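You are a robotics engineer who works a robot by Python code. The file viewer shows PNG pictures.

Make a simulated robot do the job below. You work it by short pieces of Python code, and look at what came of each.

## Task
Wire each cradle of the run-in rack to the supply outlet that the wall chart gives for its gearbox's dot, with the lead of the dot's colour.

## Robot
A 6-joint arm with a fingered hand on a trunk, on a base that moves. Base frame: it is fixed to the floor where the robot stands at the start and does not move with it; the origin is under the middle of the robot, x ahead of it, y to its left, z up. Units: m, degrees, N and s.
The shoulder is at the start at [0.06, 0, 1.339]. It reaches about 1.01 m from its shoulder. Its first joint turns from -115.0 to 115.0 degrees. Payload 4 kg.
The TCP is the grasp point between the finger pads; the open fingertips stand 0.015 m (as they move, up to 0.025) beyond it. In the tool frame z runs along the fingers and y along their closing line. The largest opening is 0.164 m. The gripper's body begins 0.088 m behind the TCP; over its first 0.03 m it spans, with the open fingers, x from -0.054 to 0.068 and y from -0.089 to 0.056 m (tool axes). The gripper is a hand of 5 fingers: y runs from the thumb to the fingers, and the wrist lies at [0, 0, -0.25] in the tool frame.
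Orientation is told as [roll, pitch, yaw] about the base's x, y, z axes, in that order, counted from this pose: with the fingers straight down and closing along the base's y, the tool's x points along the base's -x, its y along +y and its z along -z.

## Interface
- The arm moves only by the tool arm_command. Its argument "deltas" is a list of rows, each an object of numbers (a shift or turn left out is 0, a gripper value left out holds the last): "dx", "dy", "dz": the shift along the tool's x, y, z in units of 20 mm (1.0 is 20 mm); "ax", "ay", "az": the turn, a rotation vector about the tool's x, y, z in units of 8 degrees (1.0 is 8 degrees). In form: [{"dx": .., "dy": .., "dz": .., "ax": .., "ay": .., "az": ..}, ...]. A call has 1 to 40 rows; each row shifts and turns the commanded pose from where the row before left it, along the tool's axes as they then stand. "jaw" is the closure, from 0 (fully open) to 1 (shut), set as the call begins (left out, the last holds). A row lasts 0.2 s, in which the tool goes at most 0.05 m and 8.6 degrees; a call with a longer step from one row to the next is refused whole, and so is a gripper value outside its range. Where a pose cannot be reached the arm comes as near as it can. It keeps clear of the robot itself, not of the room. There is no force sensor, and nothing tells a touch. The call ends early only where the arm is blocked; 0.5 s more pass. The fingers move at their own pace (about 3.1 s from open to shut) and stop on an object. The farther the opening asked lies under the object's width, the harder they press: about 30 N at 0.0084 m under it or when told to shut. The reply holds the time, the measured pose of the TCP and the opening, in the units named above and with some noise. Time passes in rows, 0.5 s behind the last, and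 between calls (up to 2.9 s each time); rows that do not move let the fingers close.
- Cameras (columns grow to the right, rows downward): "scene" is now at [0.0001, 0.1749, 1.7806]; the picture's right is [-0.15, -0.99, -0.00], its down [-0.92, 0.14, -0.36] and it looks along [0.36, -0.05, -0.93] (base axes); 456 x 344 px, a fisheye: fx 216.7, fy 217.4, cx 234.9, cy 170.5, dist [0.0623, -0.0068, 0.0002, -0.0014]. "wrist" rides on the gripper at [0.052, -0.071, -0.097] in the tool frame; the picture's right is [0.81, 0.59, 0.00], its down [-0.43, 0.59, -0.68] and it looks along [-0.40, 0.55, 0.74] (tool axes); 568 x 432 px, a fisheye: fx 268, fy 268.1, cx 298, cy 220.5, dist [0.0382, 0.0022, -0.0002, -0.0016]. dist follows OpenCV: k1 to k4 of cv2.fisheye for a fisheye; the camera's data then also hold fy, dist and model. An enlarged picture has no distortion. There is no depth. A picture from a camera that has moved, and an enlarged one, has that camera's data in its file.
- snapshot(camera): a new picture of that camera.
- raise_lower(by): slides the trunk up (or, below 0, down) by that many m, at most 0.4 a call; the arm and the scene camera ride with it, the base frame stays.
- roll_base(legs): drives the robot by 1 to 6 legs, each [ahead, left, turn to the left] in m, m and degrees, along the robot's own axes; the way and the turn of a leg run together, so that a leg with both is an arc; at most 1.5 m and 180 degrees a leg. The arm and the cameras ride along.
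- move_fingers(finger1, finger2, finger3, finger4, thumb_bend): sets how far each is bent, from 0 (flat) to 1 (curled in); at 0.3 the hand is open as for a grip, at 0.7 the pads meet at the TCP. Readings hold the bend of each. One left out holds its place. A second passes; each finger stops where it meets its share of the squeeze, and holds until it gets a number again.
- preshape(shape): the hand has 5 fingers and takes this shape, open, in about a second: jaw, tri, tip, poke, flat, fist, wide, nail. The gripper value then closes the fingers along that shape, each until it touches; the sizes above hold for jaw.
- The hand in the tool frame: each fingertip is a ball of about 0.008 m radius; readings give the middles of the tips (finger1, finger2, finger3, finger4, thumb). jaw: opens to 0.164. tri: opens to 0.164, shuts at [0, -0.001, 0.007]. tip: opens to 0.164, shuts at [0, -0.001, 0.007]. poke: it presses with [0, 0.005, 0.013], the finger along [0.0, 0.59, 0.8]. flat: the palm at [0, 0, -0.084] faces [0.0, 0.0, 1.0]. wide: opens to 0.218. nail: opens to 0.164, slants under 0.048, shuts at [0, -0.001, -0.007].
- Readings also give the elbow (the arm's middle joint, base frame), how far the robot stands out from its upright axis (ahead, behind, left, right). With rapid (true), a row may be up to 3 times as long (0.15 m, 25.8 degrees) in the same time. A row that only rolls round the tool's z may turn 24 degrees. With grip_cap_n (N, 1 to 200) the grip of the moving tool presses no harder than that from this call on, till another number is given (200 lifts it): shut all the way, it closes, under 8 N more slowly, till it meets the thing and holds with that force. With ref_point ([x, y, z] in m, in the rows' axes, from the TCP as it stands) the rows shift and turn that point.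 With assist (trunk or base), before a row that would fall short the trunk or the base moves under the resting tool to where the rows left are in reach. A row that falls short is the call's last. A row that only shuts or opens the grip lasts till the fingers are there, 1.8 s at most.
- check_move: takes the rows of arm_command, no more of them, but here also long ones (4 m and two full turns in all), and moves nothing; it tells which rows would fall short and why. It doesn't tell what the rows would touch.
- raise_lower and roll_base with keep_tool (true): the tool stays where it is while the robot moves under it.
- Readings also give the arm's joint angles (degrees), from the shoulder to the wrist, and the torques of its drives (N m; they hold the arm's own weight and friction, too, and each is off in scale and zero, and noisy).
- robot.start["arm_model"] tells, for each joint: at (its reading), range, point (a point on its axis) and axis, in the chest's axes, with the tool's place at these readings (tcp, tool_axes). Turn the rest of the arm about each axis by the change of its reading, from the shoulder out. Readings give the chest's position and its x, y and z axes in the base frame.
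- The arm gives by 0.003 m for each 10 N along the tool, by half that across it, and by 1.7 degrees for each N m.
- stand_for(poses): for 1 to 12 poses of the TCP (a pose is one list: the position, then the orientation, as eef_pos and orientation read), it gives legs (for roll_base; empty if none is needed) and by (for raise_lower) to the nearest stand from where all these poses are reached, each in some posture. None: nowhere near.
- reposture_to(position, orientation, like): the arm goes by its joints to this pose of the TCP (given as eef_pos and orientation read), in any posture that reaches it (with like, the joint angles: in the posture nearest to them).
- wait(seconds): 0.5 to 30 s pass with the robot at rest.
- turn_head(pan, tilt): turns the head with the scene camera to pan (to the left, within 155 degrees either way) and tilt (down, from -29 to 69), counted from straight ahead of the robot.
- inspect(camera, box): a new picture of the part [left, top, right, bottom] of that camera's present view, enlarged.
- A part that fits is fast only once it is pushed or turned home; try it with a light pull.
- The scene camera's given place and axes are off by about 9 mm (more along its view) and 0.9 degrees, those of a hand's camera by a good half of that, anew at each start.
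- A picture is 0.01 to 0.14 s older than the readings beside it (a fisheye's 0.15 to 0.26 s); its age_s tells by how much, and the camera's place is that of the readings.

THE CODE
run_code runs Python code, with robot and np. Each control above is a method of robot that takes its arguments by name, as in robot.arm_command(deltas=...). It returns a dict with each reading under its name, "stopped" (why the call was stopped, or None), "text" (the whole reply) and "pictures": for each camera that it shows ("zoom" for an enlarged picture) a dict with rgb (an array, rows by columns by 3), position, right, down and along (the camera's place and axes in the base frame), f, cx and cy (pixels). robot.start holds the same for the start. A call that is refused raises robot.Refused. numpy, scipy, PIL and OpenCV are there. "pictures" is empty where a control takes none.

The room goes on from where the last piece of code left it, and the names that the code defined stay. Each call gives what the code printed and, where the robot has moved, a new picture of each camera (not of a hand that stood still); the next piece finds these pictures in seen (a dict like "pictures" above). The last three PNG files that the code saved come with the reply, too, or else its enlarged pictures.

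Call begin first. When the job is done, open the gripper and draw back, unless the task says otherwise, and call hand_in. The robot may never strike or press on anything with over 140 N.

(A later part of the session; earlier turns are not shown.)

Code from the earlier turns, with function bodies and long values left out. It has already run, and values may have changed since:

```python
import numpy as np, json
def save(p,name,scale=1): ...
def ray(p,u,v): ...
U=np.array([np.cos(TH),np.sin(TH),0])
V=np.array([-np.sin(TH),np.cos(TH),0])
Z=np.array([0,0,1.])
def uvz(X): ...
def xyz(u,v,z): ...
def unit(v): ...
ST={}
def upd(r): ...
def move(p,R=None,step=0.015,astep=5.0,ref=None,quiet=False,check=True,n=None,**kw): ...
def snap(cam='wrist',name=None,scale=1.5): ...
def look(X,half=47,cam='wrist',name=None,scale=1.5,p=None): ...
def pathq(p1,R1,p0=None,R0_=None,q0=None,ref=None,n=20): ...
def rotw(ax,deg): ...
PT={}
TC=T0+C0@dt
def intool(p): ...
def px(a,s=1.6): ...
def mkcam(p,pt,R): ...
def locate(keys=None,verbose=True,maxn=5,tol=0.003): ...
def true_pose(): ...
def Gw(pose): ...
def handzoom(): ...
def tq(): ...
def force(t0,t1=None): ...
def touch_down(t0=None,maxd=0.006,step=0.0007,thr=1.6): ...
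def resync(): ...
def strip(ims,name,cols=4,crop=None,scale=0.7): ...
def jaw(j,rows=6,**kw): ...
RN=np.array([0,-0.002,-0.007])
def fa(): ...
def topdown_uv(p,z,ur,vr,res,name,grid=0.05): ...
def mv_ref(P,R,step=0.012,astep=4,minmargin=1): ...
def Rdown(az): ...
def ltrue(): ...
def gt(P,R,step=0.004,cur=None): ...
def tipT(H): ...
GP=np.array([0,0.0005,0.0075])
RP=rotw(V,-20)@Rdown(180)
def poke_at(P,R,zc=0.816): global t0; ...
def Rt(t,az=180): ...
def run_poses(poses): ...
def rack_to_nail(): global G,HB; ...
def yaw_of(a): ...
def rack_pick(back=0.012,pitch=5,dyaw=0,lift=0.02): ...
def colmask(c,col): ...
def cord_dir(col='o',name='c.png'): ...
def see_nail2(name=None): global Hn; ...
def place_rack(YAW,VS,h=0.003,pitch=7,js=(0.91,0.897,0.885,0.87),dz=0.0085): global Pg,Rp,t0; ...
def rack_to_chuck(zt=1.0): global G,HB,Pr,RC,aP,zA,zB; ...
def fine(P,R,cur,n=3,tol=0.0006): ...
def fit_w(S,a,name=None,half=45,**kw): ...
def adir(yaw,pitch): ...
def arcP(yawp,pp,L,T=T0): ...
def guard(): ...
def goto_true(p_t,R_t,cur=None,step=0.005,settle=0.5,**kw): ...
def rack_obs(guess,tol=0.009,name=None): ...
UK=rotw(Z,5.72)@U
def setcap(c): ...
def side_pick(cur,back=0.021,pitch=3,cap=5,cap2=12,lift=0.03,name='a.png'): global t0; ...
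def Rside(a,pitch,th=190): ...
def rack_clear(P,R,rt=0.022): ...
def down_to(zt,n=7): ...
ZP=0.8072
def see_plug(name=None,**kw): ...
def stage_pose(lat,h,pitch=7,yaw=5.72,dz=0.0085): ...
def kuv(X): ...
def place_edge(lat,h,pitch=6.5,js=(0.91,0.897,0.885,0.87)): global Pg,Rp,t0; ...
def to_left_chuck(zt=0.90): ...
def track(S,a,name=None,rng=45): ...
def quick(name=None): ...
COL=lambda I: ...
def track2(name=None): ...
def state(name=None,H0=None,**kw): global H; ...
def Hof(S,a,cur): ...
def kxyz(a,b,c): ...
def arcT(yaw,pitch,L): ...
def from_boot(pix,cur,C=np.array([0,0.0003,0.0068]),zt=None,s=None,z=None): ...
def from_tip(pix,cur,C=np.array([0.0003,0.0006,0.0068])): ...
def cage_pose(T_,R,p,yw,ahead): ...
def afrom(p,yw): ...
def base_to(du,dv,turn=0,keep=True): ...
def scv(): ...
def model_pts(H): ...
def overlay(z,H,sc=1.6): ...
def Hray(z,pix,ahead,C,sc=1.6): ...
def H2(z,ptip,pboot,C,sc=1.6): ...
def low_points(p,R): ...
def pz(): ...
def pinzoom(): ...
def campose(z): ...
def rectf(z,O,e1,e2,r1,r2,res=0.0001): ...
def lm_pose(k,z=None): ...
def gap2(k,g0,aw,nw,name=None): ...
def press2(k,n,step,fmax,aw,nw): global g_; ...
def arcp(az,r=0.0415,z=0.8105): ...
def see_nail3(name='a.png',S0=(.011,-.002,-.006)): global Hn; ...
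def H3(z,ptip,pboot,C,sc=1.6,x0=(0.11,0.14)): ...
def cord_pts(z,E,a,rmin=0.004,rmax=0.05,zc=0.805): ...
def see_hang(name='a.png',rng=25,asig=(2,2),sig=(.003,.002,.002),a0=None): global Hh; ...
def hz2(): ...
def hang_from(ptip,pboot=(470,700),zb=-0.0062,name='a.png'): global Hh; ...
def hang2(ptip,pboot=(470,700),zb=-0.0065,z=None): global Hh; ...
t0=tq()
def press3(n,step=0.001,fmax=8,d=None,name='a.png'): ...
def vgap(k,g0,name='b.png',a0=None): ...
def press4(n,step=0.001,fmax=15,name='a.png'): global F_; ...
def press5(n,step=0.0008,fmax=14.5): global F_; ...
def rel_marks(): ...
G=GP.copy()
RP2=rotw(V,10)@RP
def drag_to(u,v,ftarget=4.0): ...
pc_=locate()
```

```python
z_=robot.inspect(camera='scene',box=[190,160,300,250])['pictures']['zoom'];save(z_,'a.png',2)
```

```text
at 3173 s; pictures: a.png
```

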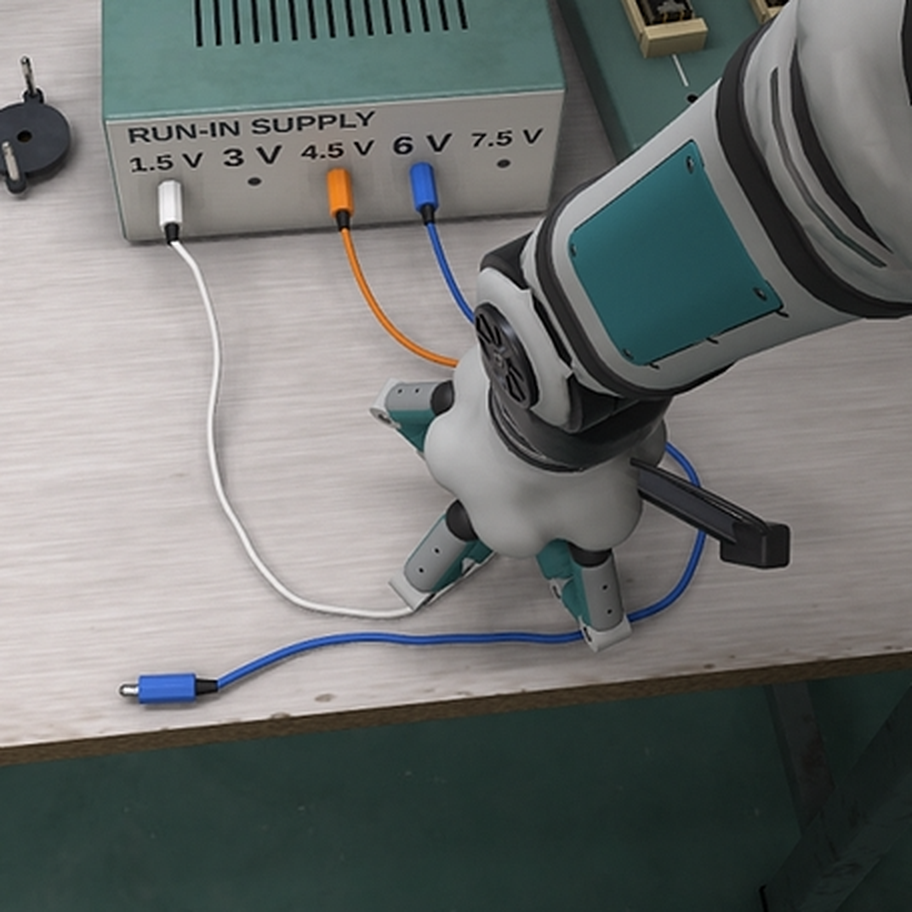

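```python
move(ST['cp_']+0.008*Z,step=0.003,quiet=True);resync();move(ST['cp_']+0.09*Z,step=0.012)
G=RN.copy();mv_ref(xyz(0.58,-0.08,0.93),Rdown(110),step=0.015,astep=4)
upd(robot.preshape(shape='nail'));jaw(0.85,4,grip_cap_n=200);resync()
mv_ref(xyz(0.53,0.0,0.87),Rdown(100),step=0.012,astep=4);upd(robot.wait(seconds=0.5))
pc_=locate();topdown_uv(pc_,0.805,(0.48,0.66),(-0.12,0.10),0.00025,'a.png',grid=0.02)
```

```text
G [ 0.6021 -0.1606  0.9067] err mm [-0.6 -0.2  0.1] deg [-0.02 -0.02  0.11] q [-45.3  12.8   0.  128.5  -4.7  29.1 -72.3]
G [ 0.5796 -0.0794  0.9311] err mm [-0.4  0.6  1.1] deg [-0.   0.1  0.1] q [-54.8  17.4   0.  119.4   0.1  43.2   3.5]
G [ 0.531  -0.0015  0.8677] err mm [ 1.  -1.5 -2.3] deg [ 0.13  0.18 -0.2 ] q [-66.6  24.6   0.  120.8   0.2  34.6  25.4]
locate [] corr mm [0. 0. 0.] deg [0. 0. 0.] res None
at 3188 s; pictures: scene, wrist, a.png
```

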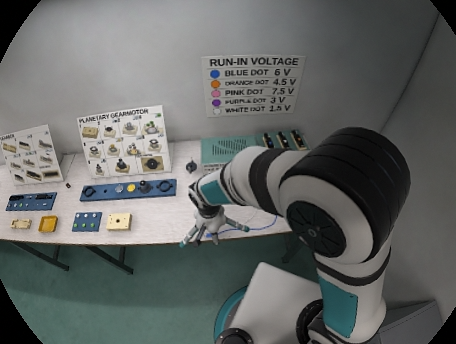

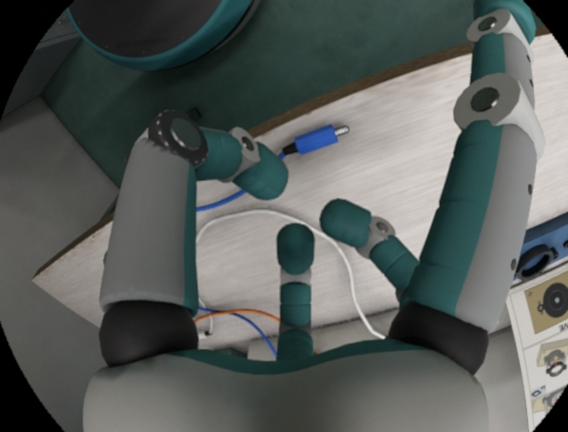

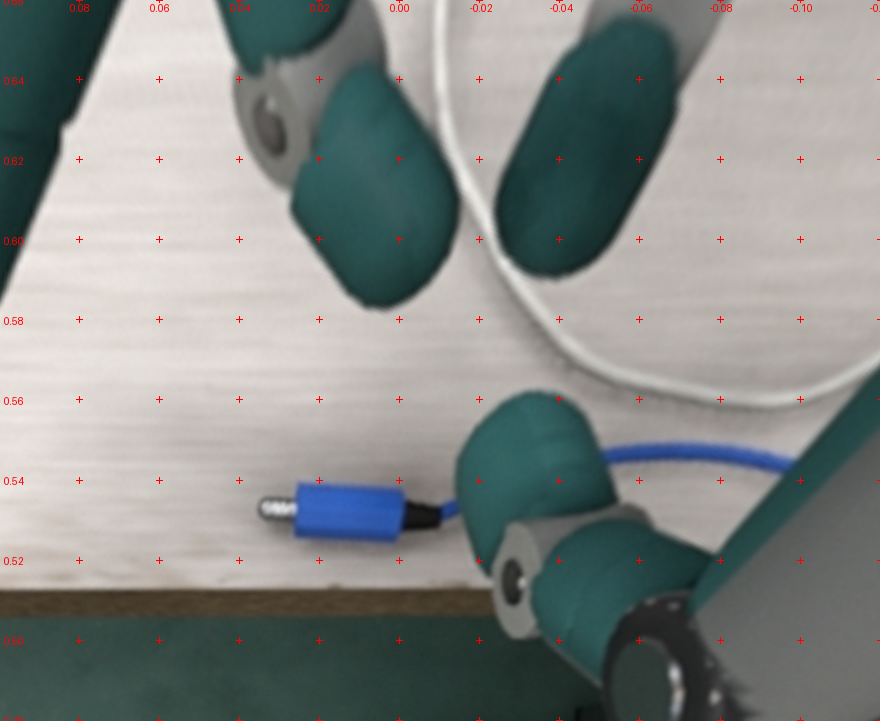

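```python
COL_OR=COL
def COL_BL(I): return (I[...,2]>1.6*I[...,0]+8)&(I[...,2]>1.3*I[...,1])
COL=COL_BL
mv_ref(xyz(0.518,-0.03,0.85),Rdown(110),step=0.01);upd(robot.wait(seconds=0.5))
F_=fit_w(xyz(0.5315,0.025,ZP),rotw(Z,88)@U,'a.png',half=60,sig=(.004,.0003,.004),asig=(1.5,8),rng_px=45,rots=(-8,-4,0,4,8))
E_=F_['S']-0.0358*F_['a'];pc_=locate();zA_=mkcam(look(E_-0.015*F_['a'],60,p=pc_),*pc_['tool']);save(zA_,'b.png',1.5)
for c_ in cord_pts(zA_,E_,F_['a'],zc=0.8057): print(round(c_[0],3),uvz(c_[3]))
print(uvz(E_))
```

```text
G [ 0.5194 -0.0321  0.8472] err mm [ 1.5 -2.1 -2.8] deg [-0.1 -0.2 -0.2] q [-64.2  24.3   0.  125.9  -0.1  29.5  13.3]
S [531.5  26.4 807.2] [ 0.0715  0.9971 -0.0265] rear [529.7   0.6 807.9] 47.9 84
locate [] corr mm [0. 0. 0.] deg [0. 0. 0.] res None
0.004 [ 0.5324 -0.011   0.8057]
0.008 [ 0.5345 -0.0149  0.8057]
0.012 [ 0.536  -0.019   0.8057]
0.016 [ 0.5374 -0.0228  0.8057]
0.02 [ 0.5388 -0.0267  0.8057]
0.024 [ 0.5401 -0.0306  0.8057]
0.028 [ 0.5413 -0.0344  0.8057]
0.032 [ 0.5425 -0.0383  0.8057]
0.036 [ 0.5436 -0.0422  0.8057]
0.04 [ 0.5445 -0.0461  0.8057]
0.044 [ 0.5452 -0.0502  0.8057]
0.048 [ 0.5458 -0.0542  0.8057]
[ 0.529  -0.0093  0.8081]
at 3190 s; pictures: scene, wrist, a.png, b.png
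```

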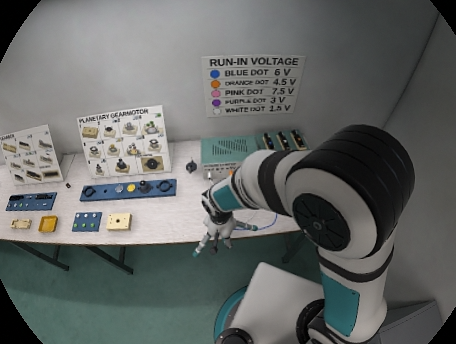

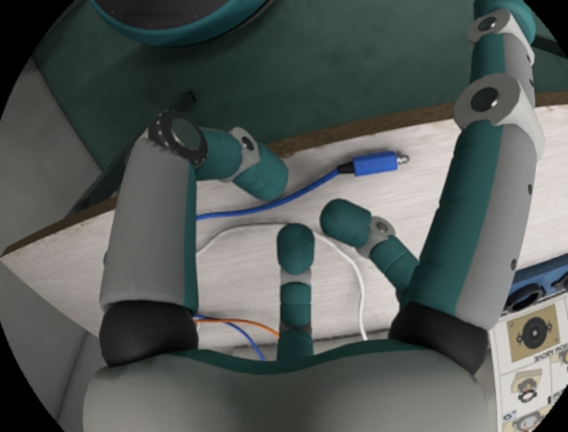

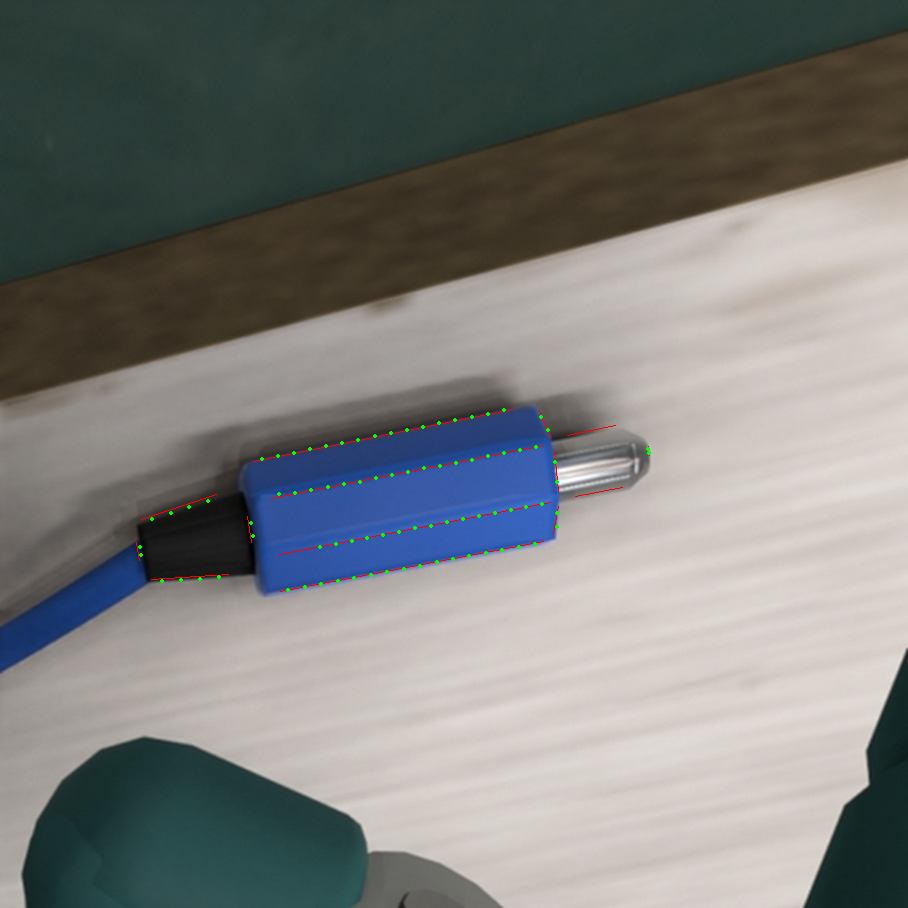

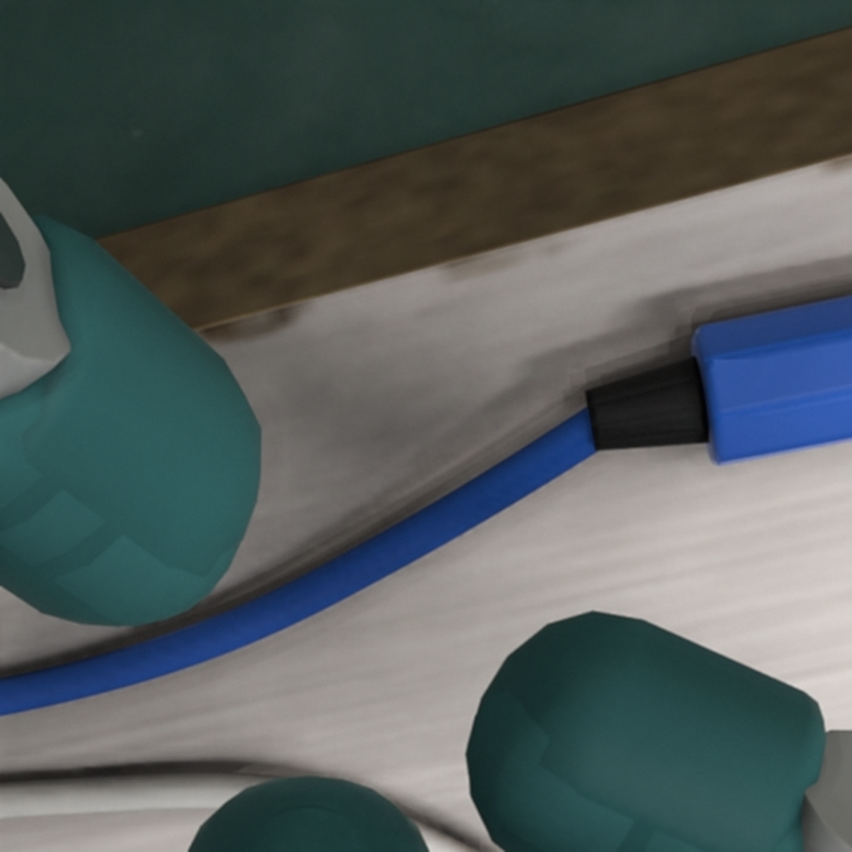

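```python
def cord_down(Pc,az):
    global t0
    R=Rdown(az);jaw(0.89,3);mv_ref(Pc+0.03*Z,R,step=0.008);upd(robot.wait(seconds=0.5))
    cur=gt(Pc+0.012*Z,R,step=0.005);ims=[handzoom()]
    cur=gt(Pc+0.004*Z,R,step=0.004,cur=cur);ims.append(handzoom());print(fa())
    t0=tq();touch_down(t0,maxd=0.008,step=0.001,thr=2.2);ims.append(handzoom());return ims
def cord_shut(ims):
    jaw(1.0,6,grip_cap_n=5);upd(robot.wait(seconds=0.5));print(ST['r']['opening'],fa(),force(t0).round(1));ims.append(handzoom())
    move(ST['cp_']+0.006*Z,step=0.003,quiet=True);ims.append(handzoom())
    move(ST['cp_']+0.008*Z,step=0.004,quiet=True);ims.append(handzoom());print(ST['r']['opening'],fa());strip(ims,'a.png',cols=3,scale=0.8)
ims_=cord_down(xyz(0.5376,-0.0238,ZP),109);cord_shut(ims_)
```

```text
G [ 0.5379 -0.026   0.8349] err mm [ 0.3 -2.2 -2.3] deg [-0.2  0.1 -0.3] q [-63.5  28.2   0.  121.9  -0.2  29.9  13.7]
ring [537.6 -23.6 818.6] want [537.6 -23.8 819.2]
ring [538.  -23.2 810.7] want [537.6 -23.8 811.2]
[[112, -37, -11], [10, 14, -8], [-10, 14, -8], [-114, -36, -11], [0, -16, -9]]
1.0 cmd z 0.8123 [ 0.5379 -0.0232  0.8107] [ 0.1 -0.2 -0.1] [0.03 0.02 0.  ]
2.0 cmd z 0.8113 [ 0.537  -0.0236  0.8098] [-0.3 -0.1  1.2] [ 0.42  0.   -0.08]
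3.0 cmd z 0.8103 [ 0.5375 -0.0227  0.8092] [-0.5  0.   0.9] [ 0.43 -0.09 -0.1 ]
4.0 cmd z 0.8093 [ 0.5382 -0.0228  0.8084] [-0.3  0.7  0. ] [ 0.37 -0.12  0.04]
5.0 cmd z 0.8083 [ 0.5381 -0.023   0.808 ] [0.2 0.9 1.1] [ 0.55 -0.1   0.16]
6.0 cmd z 0.8073 [ 0.5386 -0.0224  0.8074] [-1.   0.3  4. ] [ 1.79 -0.12 -0.16]
0.0001 [[98, -32, 2], [5, 6, -6], [-5, 6, -6], [-105, -34, -4], [0, -9, -7]] [ 0.5 -0.2  8.1]
0.0001 [[94, -30, 2], [5, 5, -5], [-5, 6, -5], [-94, -30, 3], [0, -9, -7]]
at 3202 s; pictures: scene, wrist, a.png
```

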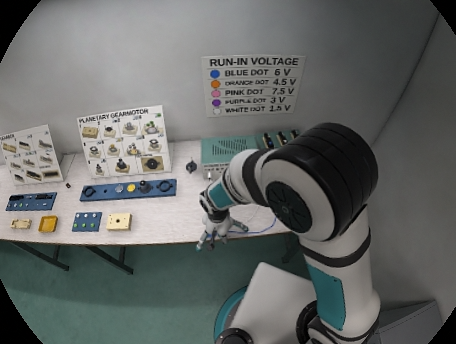

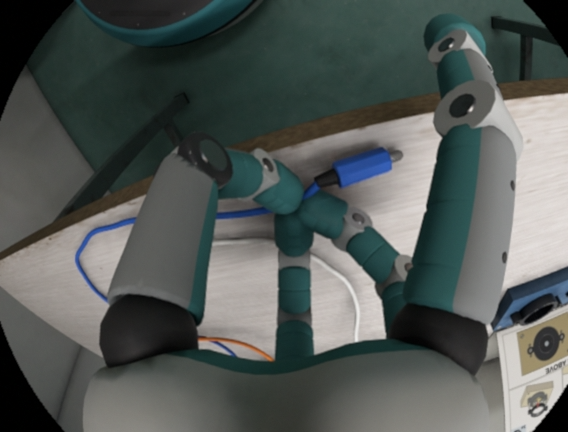

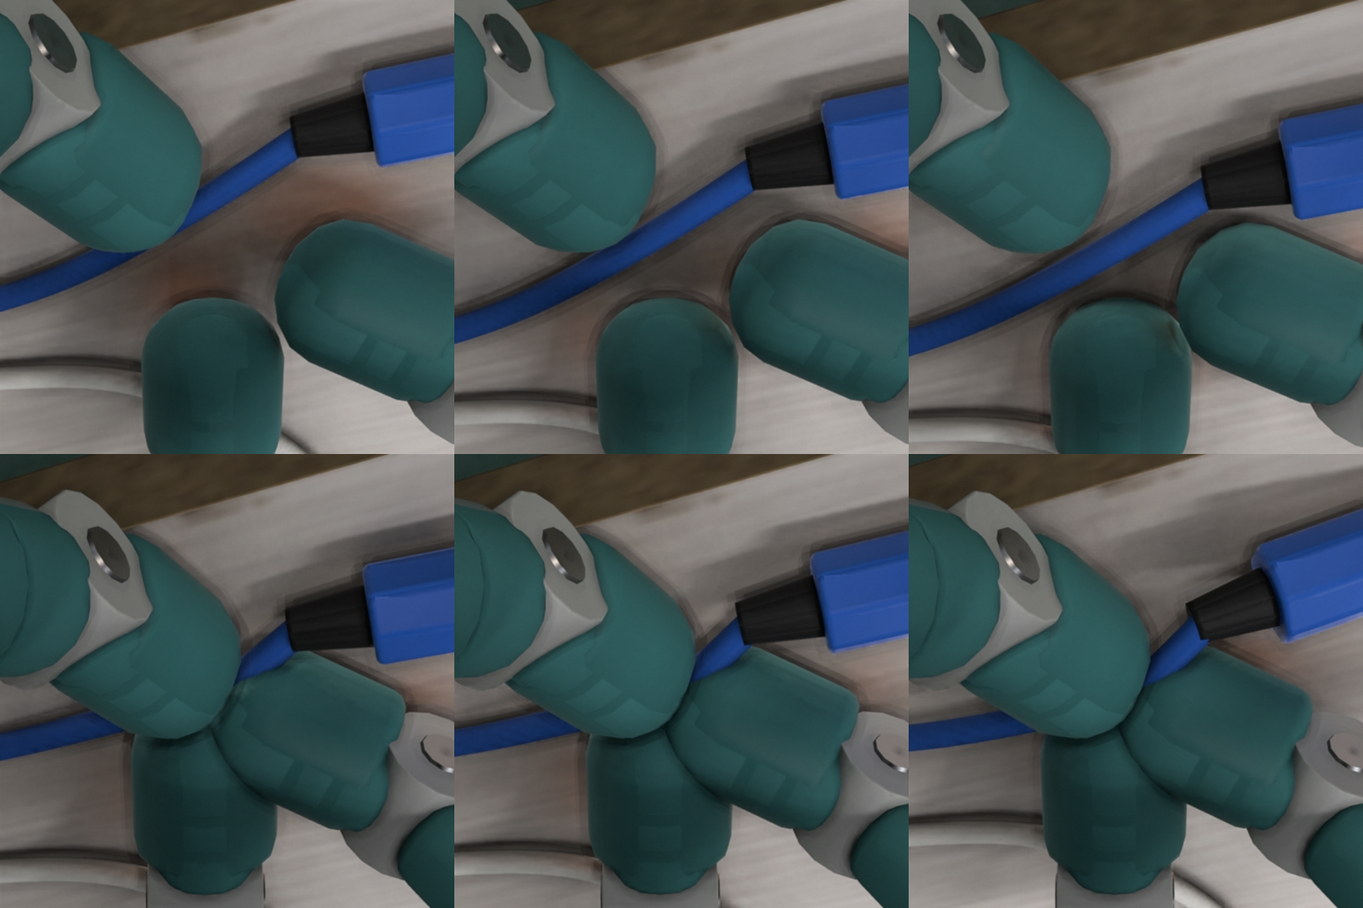

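```python
ax_=ST['cR_'][:,0].copy()
for dz_,dx_ in ((0.01,0.004),(0.01,0.008),(0.008,0.012),(0.008,0.010),(0.012,0.0)):
    move(ST['cp_']+dz_*Z+dx_*ax_+0.006*U,step=0.003,quiet=True)
upd(robot.wait(seconds=0.5));HB2=[270,125,360,215];z1_=hz2()
mv_ref(xyz(0.60,-0.08,0.93),Rdown(109),step=0.007);z2_=hz2()
mv_ref(xyz(0.61,-0.22,1.0),Rdown(109),step=0.008);z3_=hz2();strip([z1_,z2_,z3_],'a.png',cols=3,scale=0.8)
```

```text
G [ 0.599 -0.082  0.928] err mm [-1. -2. -2.] deg [-0.2  0.1 -0.2] q [-53.6  19.8   0.  116.3  -0.2  44.    3.8]
G [ 0.6097 -0.2239  0.9991] err mm [-0.3 -3.9 -0.9] deg [-0.2  0.1 -0.2] q [-36.    9.7   0.  117.9  -0.2  52.3 -13.8]
at 3218 s; pictures: scene, wrist, a.png
```

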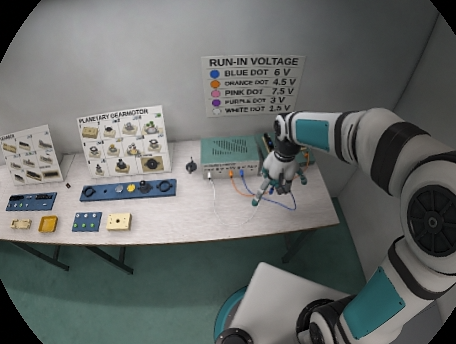

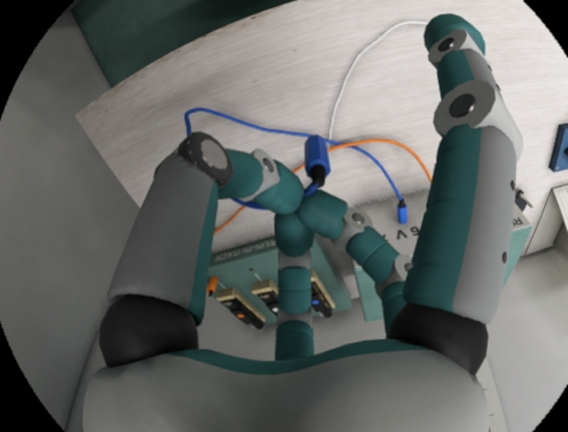

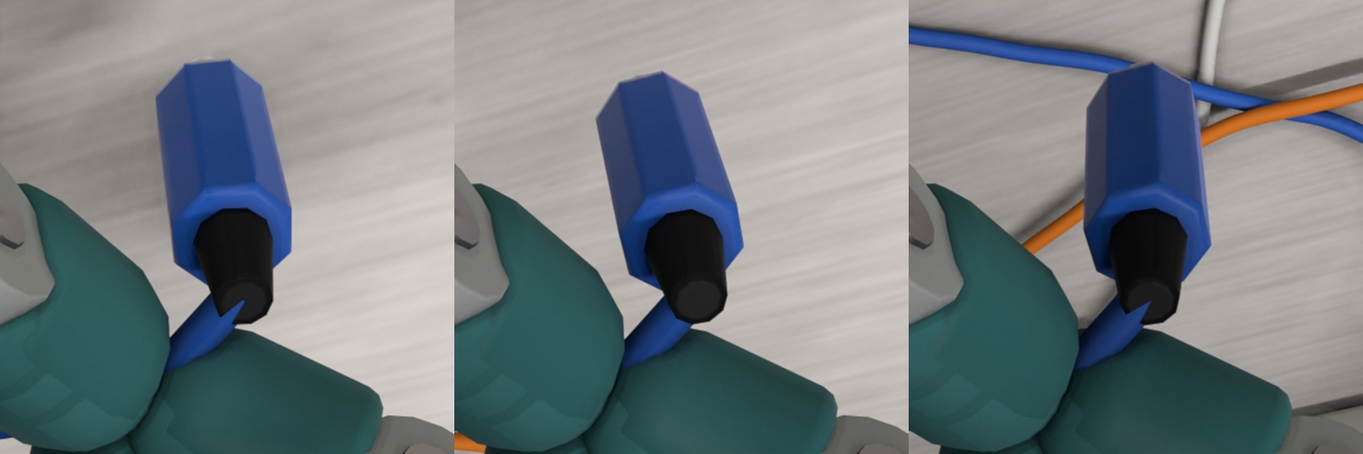

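```python
mv_ref(xyz(0.66,-0.34,1.02),Rdown(85),step=0.008,astep=3)
mv_ref(xyz(0.70,-0.36,1.02),Rdown(12),step=0.008,astep=3);upd(robot.wait(seconds=1))
z_=robot.inspect(camera='scene',box=[210,130,340,250])['pictures']['zoom'];save(z_,'a.png',1.6)
```

```text
G [ 0.6584 -0.3423  1.0192] err mm [-1.6 -2.4 -0.8] deg [-0.22 -0.01  0.1 ] q [-21.6  15.8   0.  106.6  -0.2  57.4  -4.7]
G [ 0.6998 -0.3641  1.0199] err mm [-0.3 -4.1 -0.1] deg [ 0.11  0.09 -0.  ] q [-19.8  21.9   0.   97.8   0.2  60.3  66.3]
at 3233 s; pictures: scene, wrist, a.png
```

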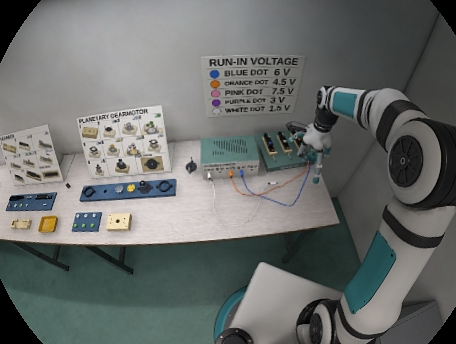

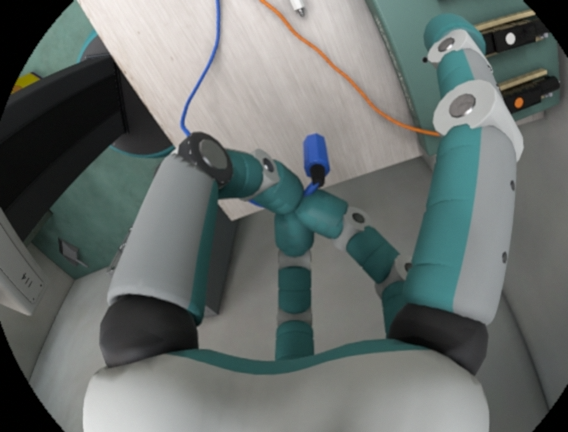

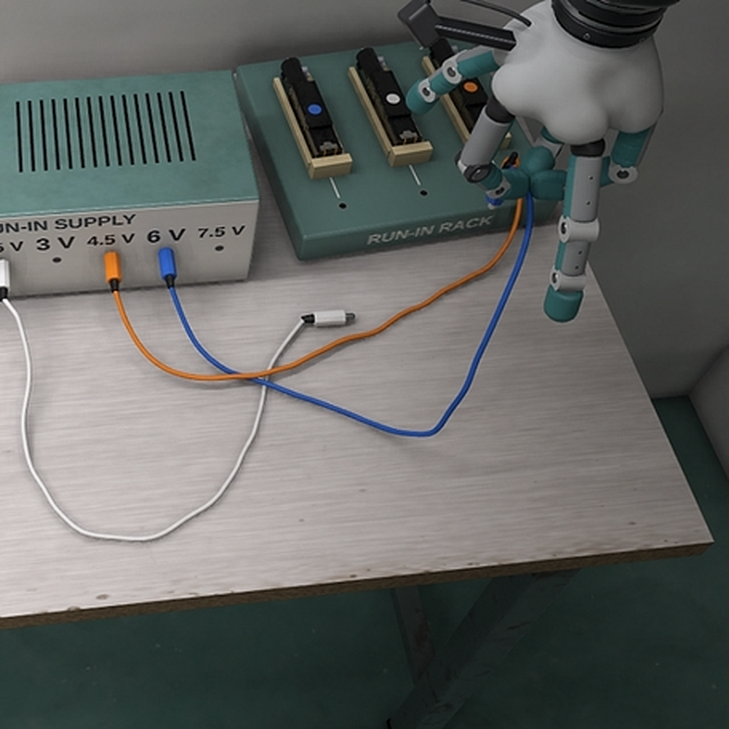

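```python
kk='r1';Rh=Rdown(12)
mv_ref(xyz(0.76,-0.36,0.94),Rh,step=0.007)
G=np.array([0.016,-0.006,0.039])
mv_ref(PT['r1']+0.018*Z-0.014*UK,Rh,step=0.005);upd(robot.wait(seconds=3))
HB2=[270,120,360,210];ims_=[]
for i_ in range(3): upd(robot.wait(seconds=0.55));ims_.append(hz2())
strip(ims_,'b.png',cols=3,scale=0.7);z_=intool(ims_[-1]);save(z_,'a.png',1.6);pc_=locate()
```

```text
G [ 0.7594 -0.3632  0.9409] err mm [-0.6 -3.2  0.9] deg [-0.04 -0.3  -0.3 ] q [-21.   36.    0.   88.1   0.2  55.5  68. ]
G [ 0.8182 -0.2999  0.8565] err mm [-0.1 -2.3 -0. ] deg [-0.03 -0.2  -0.3 ] q [-26.6  44.6   0.   79.5   0.1  55.6  73.6]
locate ['r1', 'r2'] corr mm [ 0.09  0.11 -0.22] deg [ 0.006 -0.001  0.042] res 0.9
at 3248 s; pictures: scene, wrist, b.png, a.png
```

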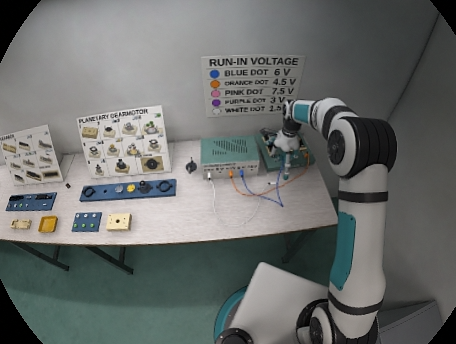

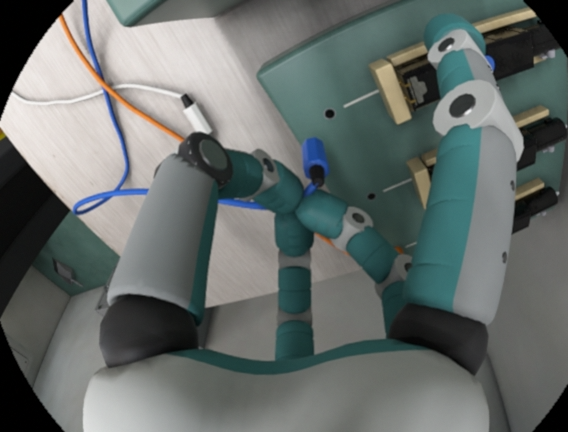

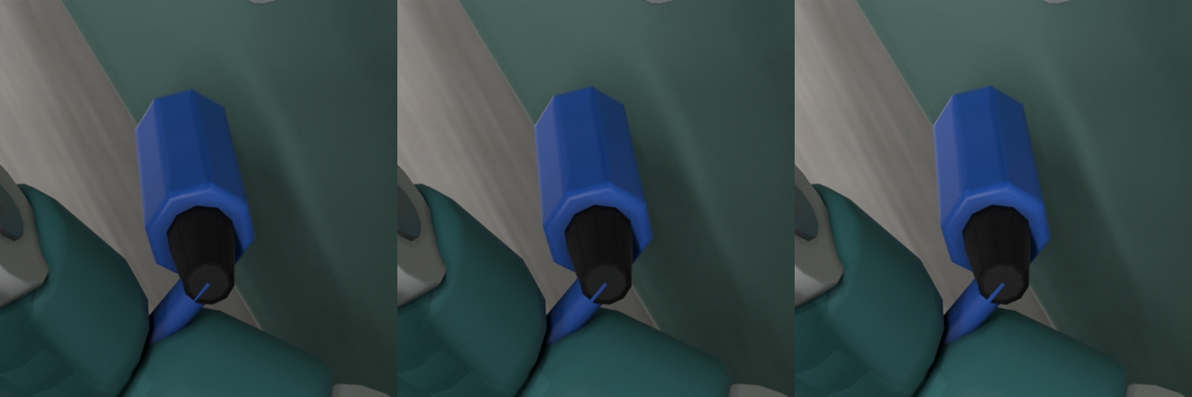

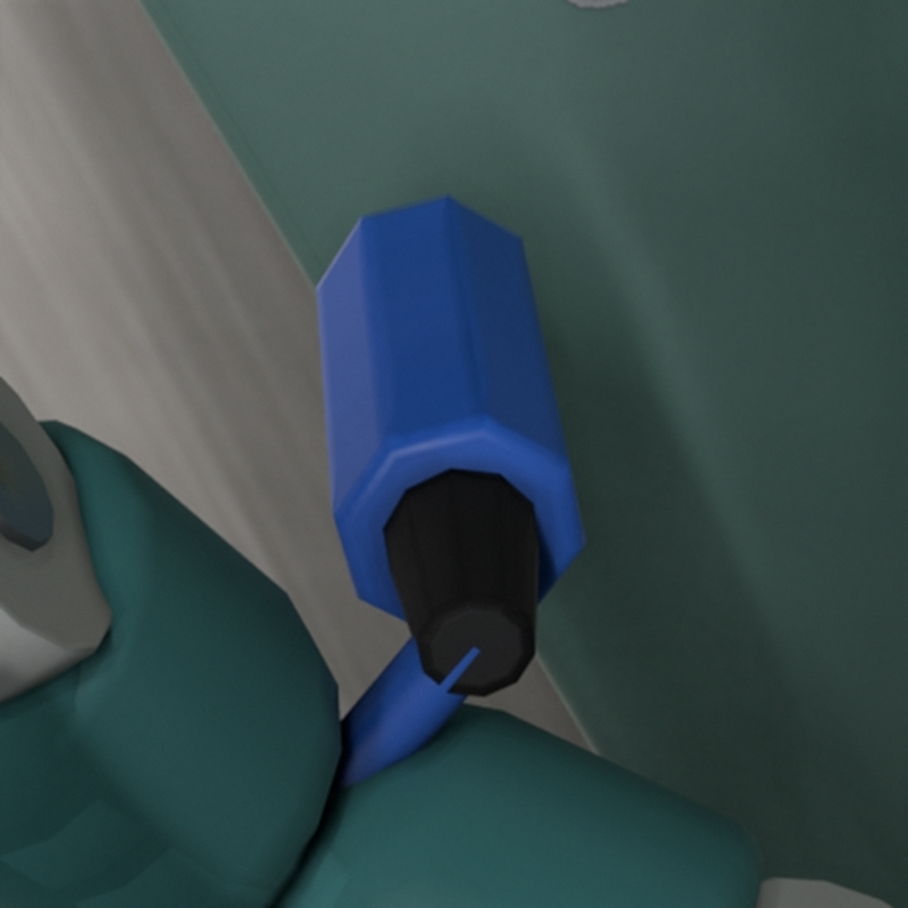

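```python
o_,d_=ray(z_,*px((478,648)));a_=ST['R'].T@(-Z);E_=o_+d_*(-.007-o_[2])/d_[2];Hh=dict(S=E_+0.0358*a_,a=a_);see_hang('b.png',asig=(3,3))
G=tipT(Hh);P_=ST['cp_']+ST['cR_']@G;print(kuv(P_))
Rh=rotw(U,-8)@Rdown(12);mv_ref(P_,Rh,step=0.003,astep=1.0);upd(robot.wait(seconds=3));z_=intool(hz2());save(z_,'a.png',1.6)
print('camera',uvz(ST['p']+ST['R']@TC))
```

```text
hang: tip [15.9 -6.3 38.4] boot [17.2 -6.4 -6.7] lean [-1.3 -0.4] 40.8 52
[13.6 75.  18.6]
G [ 0.8171 -0.2993  0.8582] err mm [-0.9 -2.1  1.2] deg [ 0.03  0.04 -0.09] q [-30.3  44.4   0.   79.9  -9.5  55.8  82.5]
camera [ 0.8372 -0.2151  0.9899]
at 3253 s; pictures: scene, wrist, b.png, a.png
```

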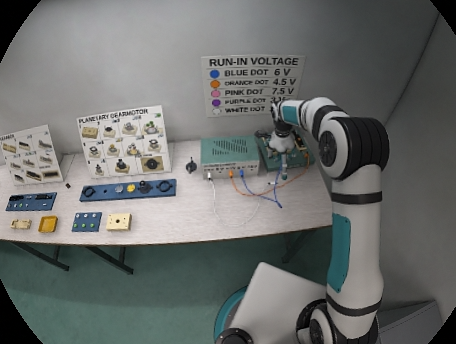

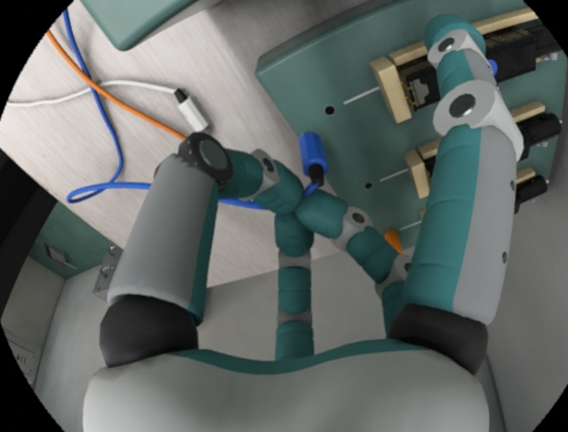

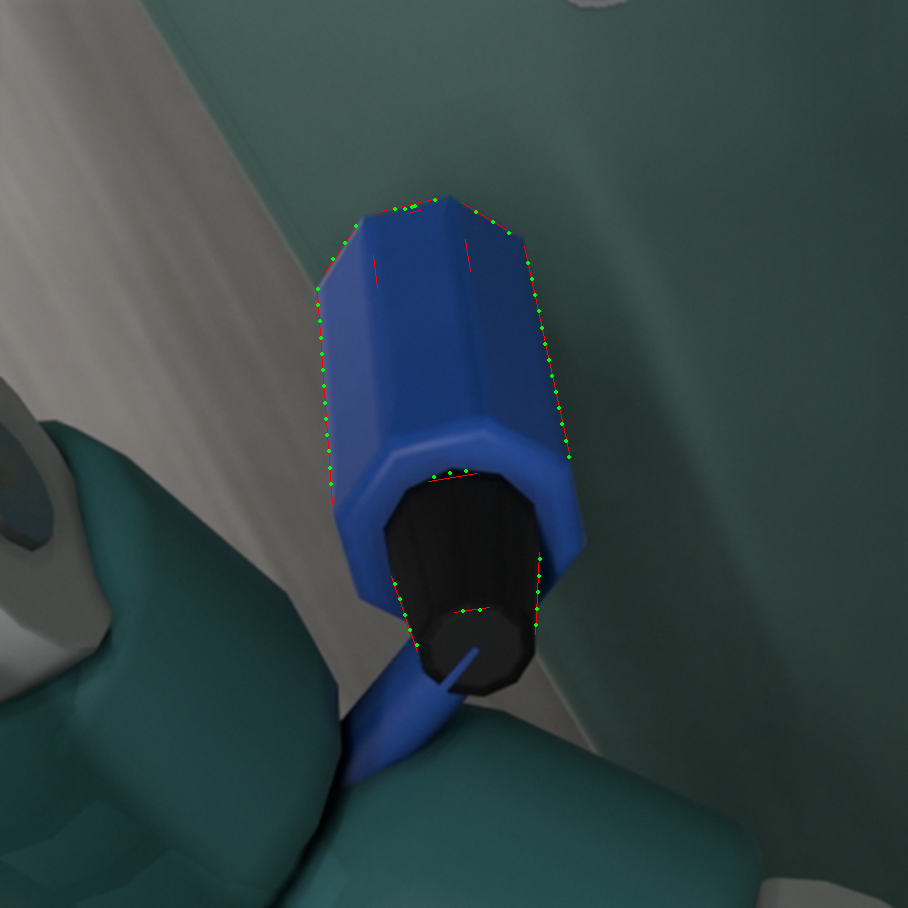

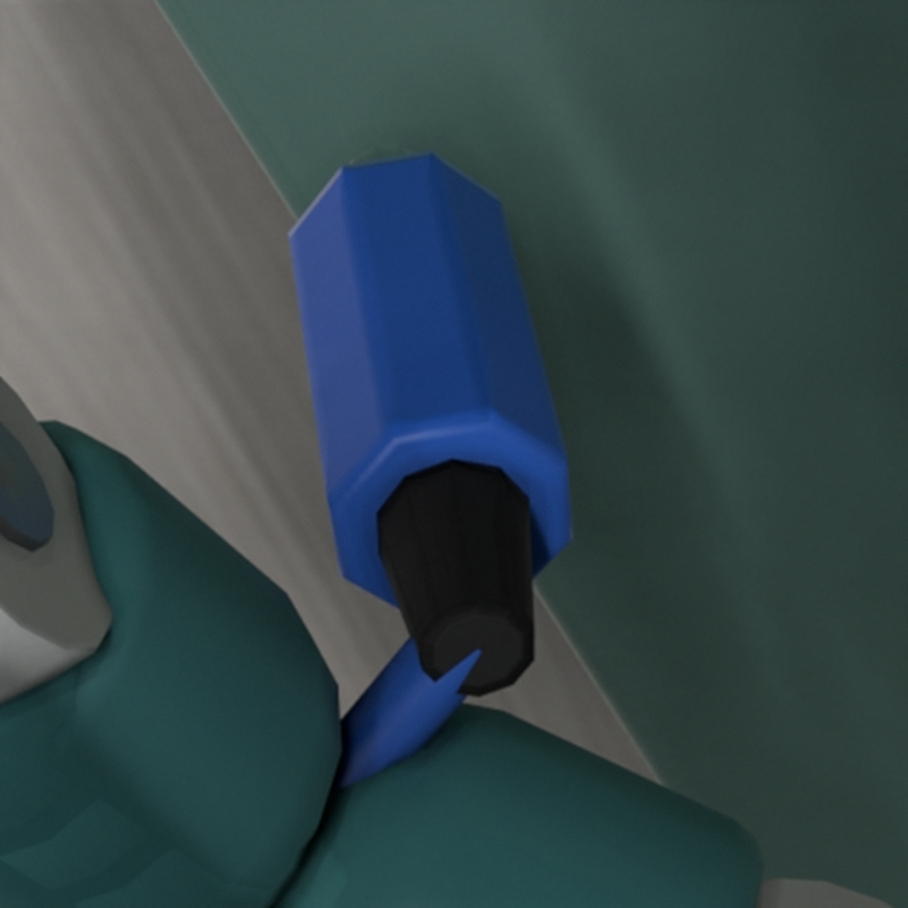

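```python
z_=hang2((388,168),(478,650),zb=-0.0055,z=z_);G=tipT(Hh);rayw=Rh@unit(G-TC)
cur=gt(PT['r1']+0.009*Z-0.006*UK,Rh,step=0.003)
KEYS=['r2','s5']
cur=fine(PT['r1']-0.005*rayw,Rh,cur,n=2);upd(robot.wait(seconds=2));z_=intool(hz2());overlay(z_,Hh).save('a.png');pc_=locate()
print([kuv(ST['p']+ST['R']@f_) for f_ in np.array(ST['r']['fingertips'])],'camera',uvz(ST['p']+ST['R']@TC))
```

```text
tip [ 16.5 -10.2  39.4] lean [-1.7 -2.8]
ring [ 826.5 -296.7  846.5] want [ 826.1 -296.7  847.4]
ring [ 832.9 -294.7  843.8] want [ 832.7 -293.5  842.6]
ring [ 832.7 -292.5  842.4] want [ 832.7 -293.5  842.6]
locate [] corr mm [0. 0. 0.] deg [0. 0. 0.] res None
[array([104. , 112.6,  35.3]), array([19.4, 68.8, 49.9]), array([ 9.8, 66.4, 50.7]), array([-82.4,  91.6,  40. ]), array([12.7, 82.1, 50.1])] camera [ 0.8528 -0.2115  0.9754]
at 3264 s; pictures: scene, wrist, a.png
```

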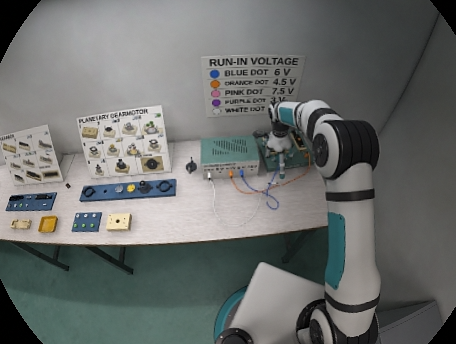

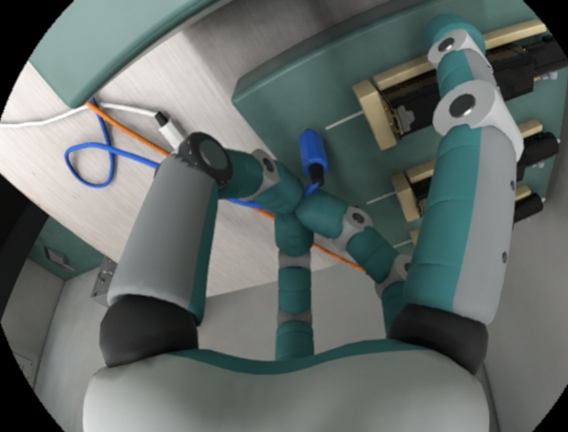

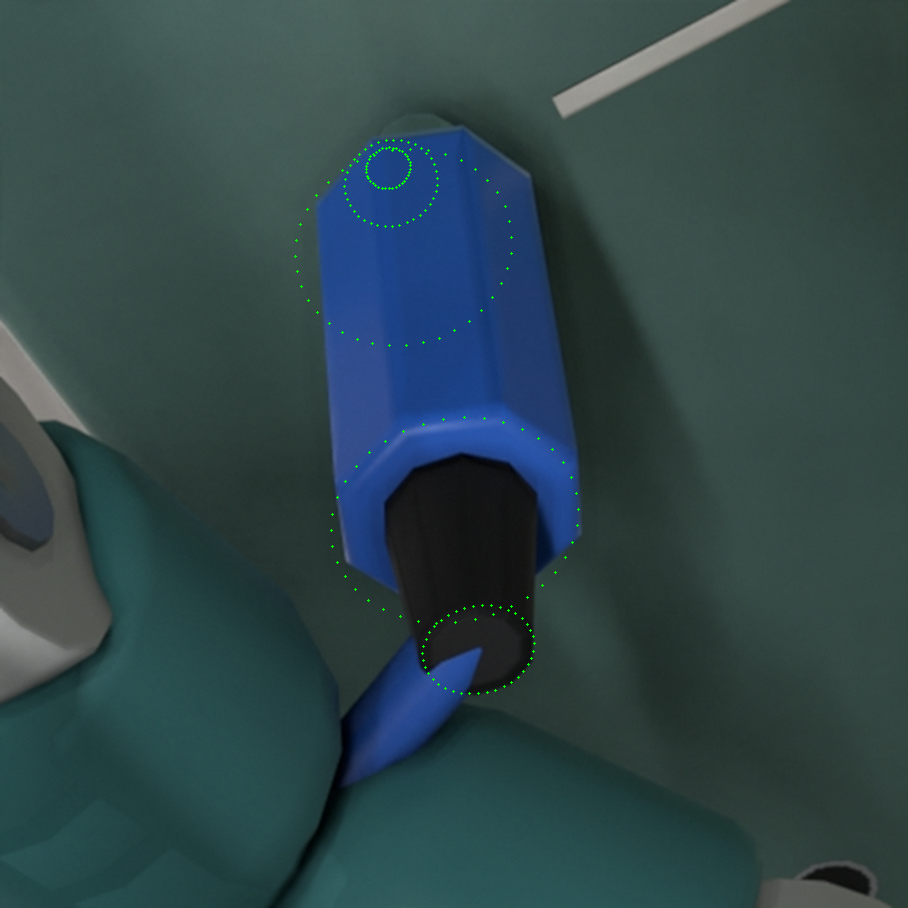

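```python
def px_servo(z,phole,ptip,fwd=0.0,dist=0.155):
    o,dh=ray(z,*px(phole));o,dt=ray(z,*px(ptip));d=ST['R']@(dist*(dh-dt)+fwd*dt);print('shift',(uvz(d)*1000).round(1))
    move(ST['cp_']+d,step=0.001,quiet=True);upd(robot.wait(seconds=2));z=intool(hz2());save(z,'a.png',1.6);return z
z_=px_servo(z_,(410,187),(418,137))
```

```text
shift [-1.4 -2.   1.4]
at 3267 s; pictures: scene, wrist, a.png
```

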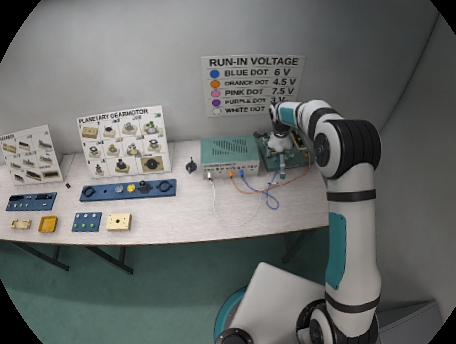

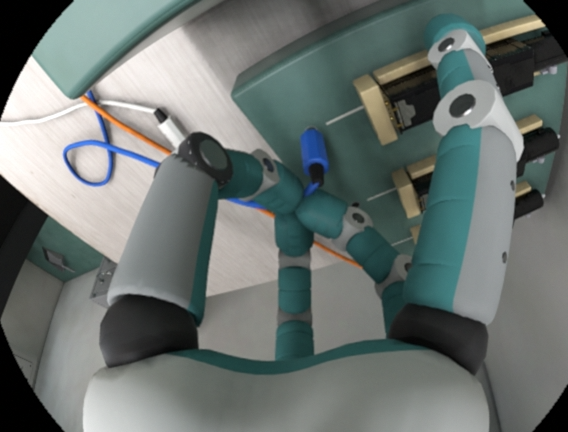

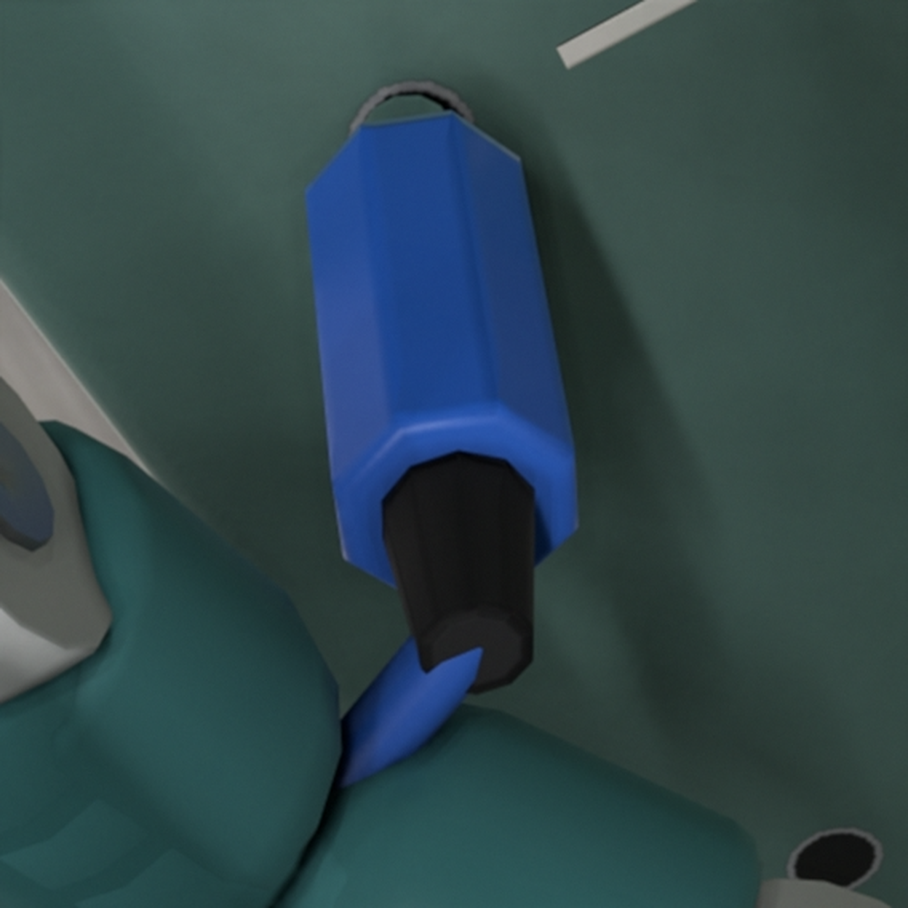

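```python
z_=px_servo(z_,(411,138),(404,121),fwd=0.003);ims_=[]
for i_ in range(3): upd(robot.wait(seconds=0.55));ims_.append(hz2())
strip(ims_,'b.png',cols=3,scale=0.7);print(kuv(Gw(ltrue())))
```

```text
shift [-0.3 -2.4 -2.1]
[25.9 73.1  3. ]
at 3273 s; pictures: scene, wrist, a.png, b.png
```

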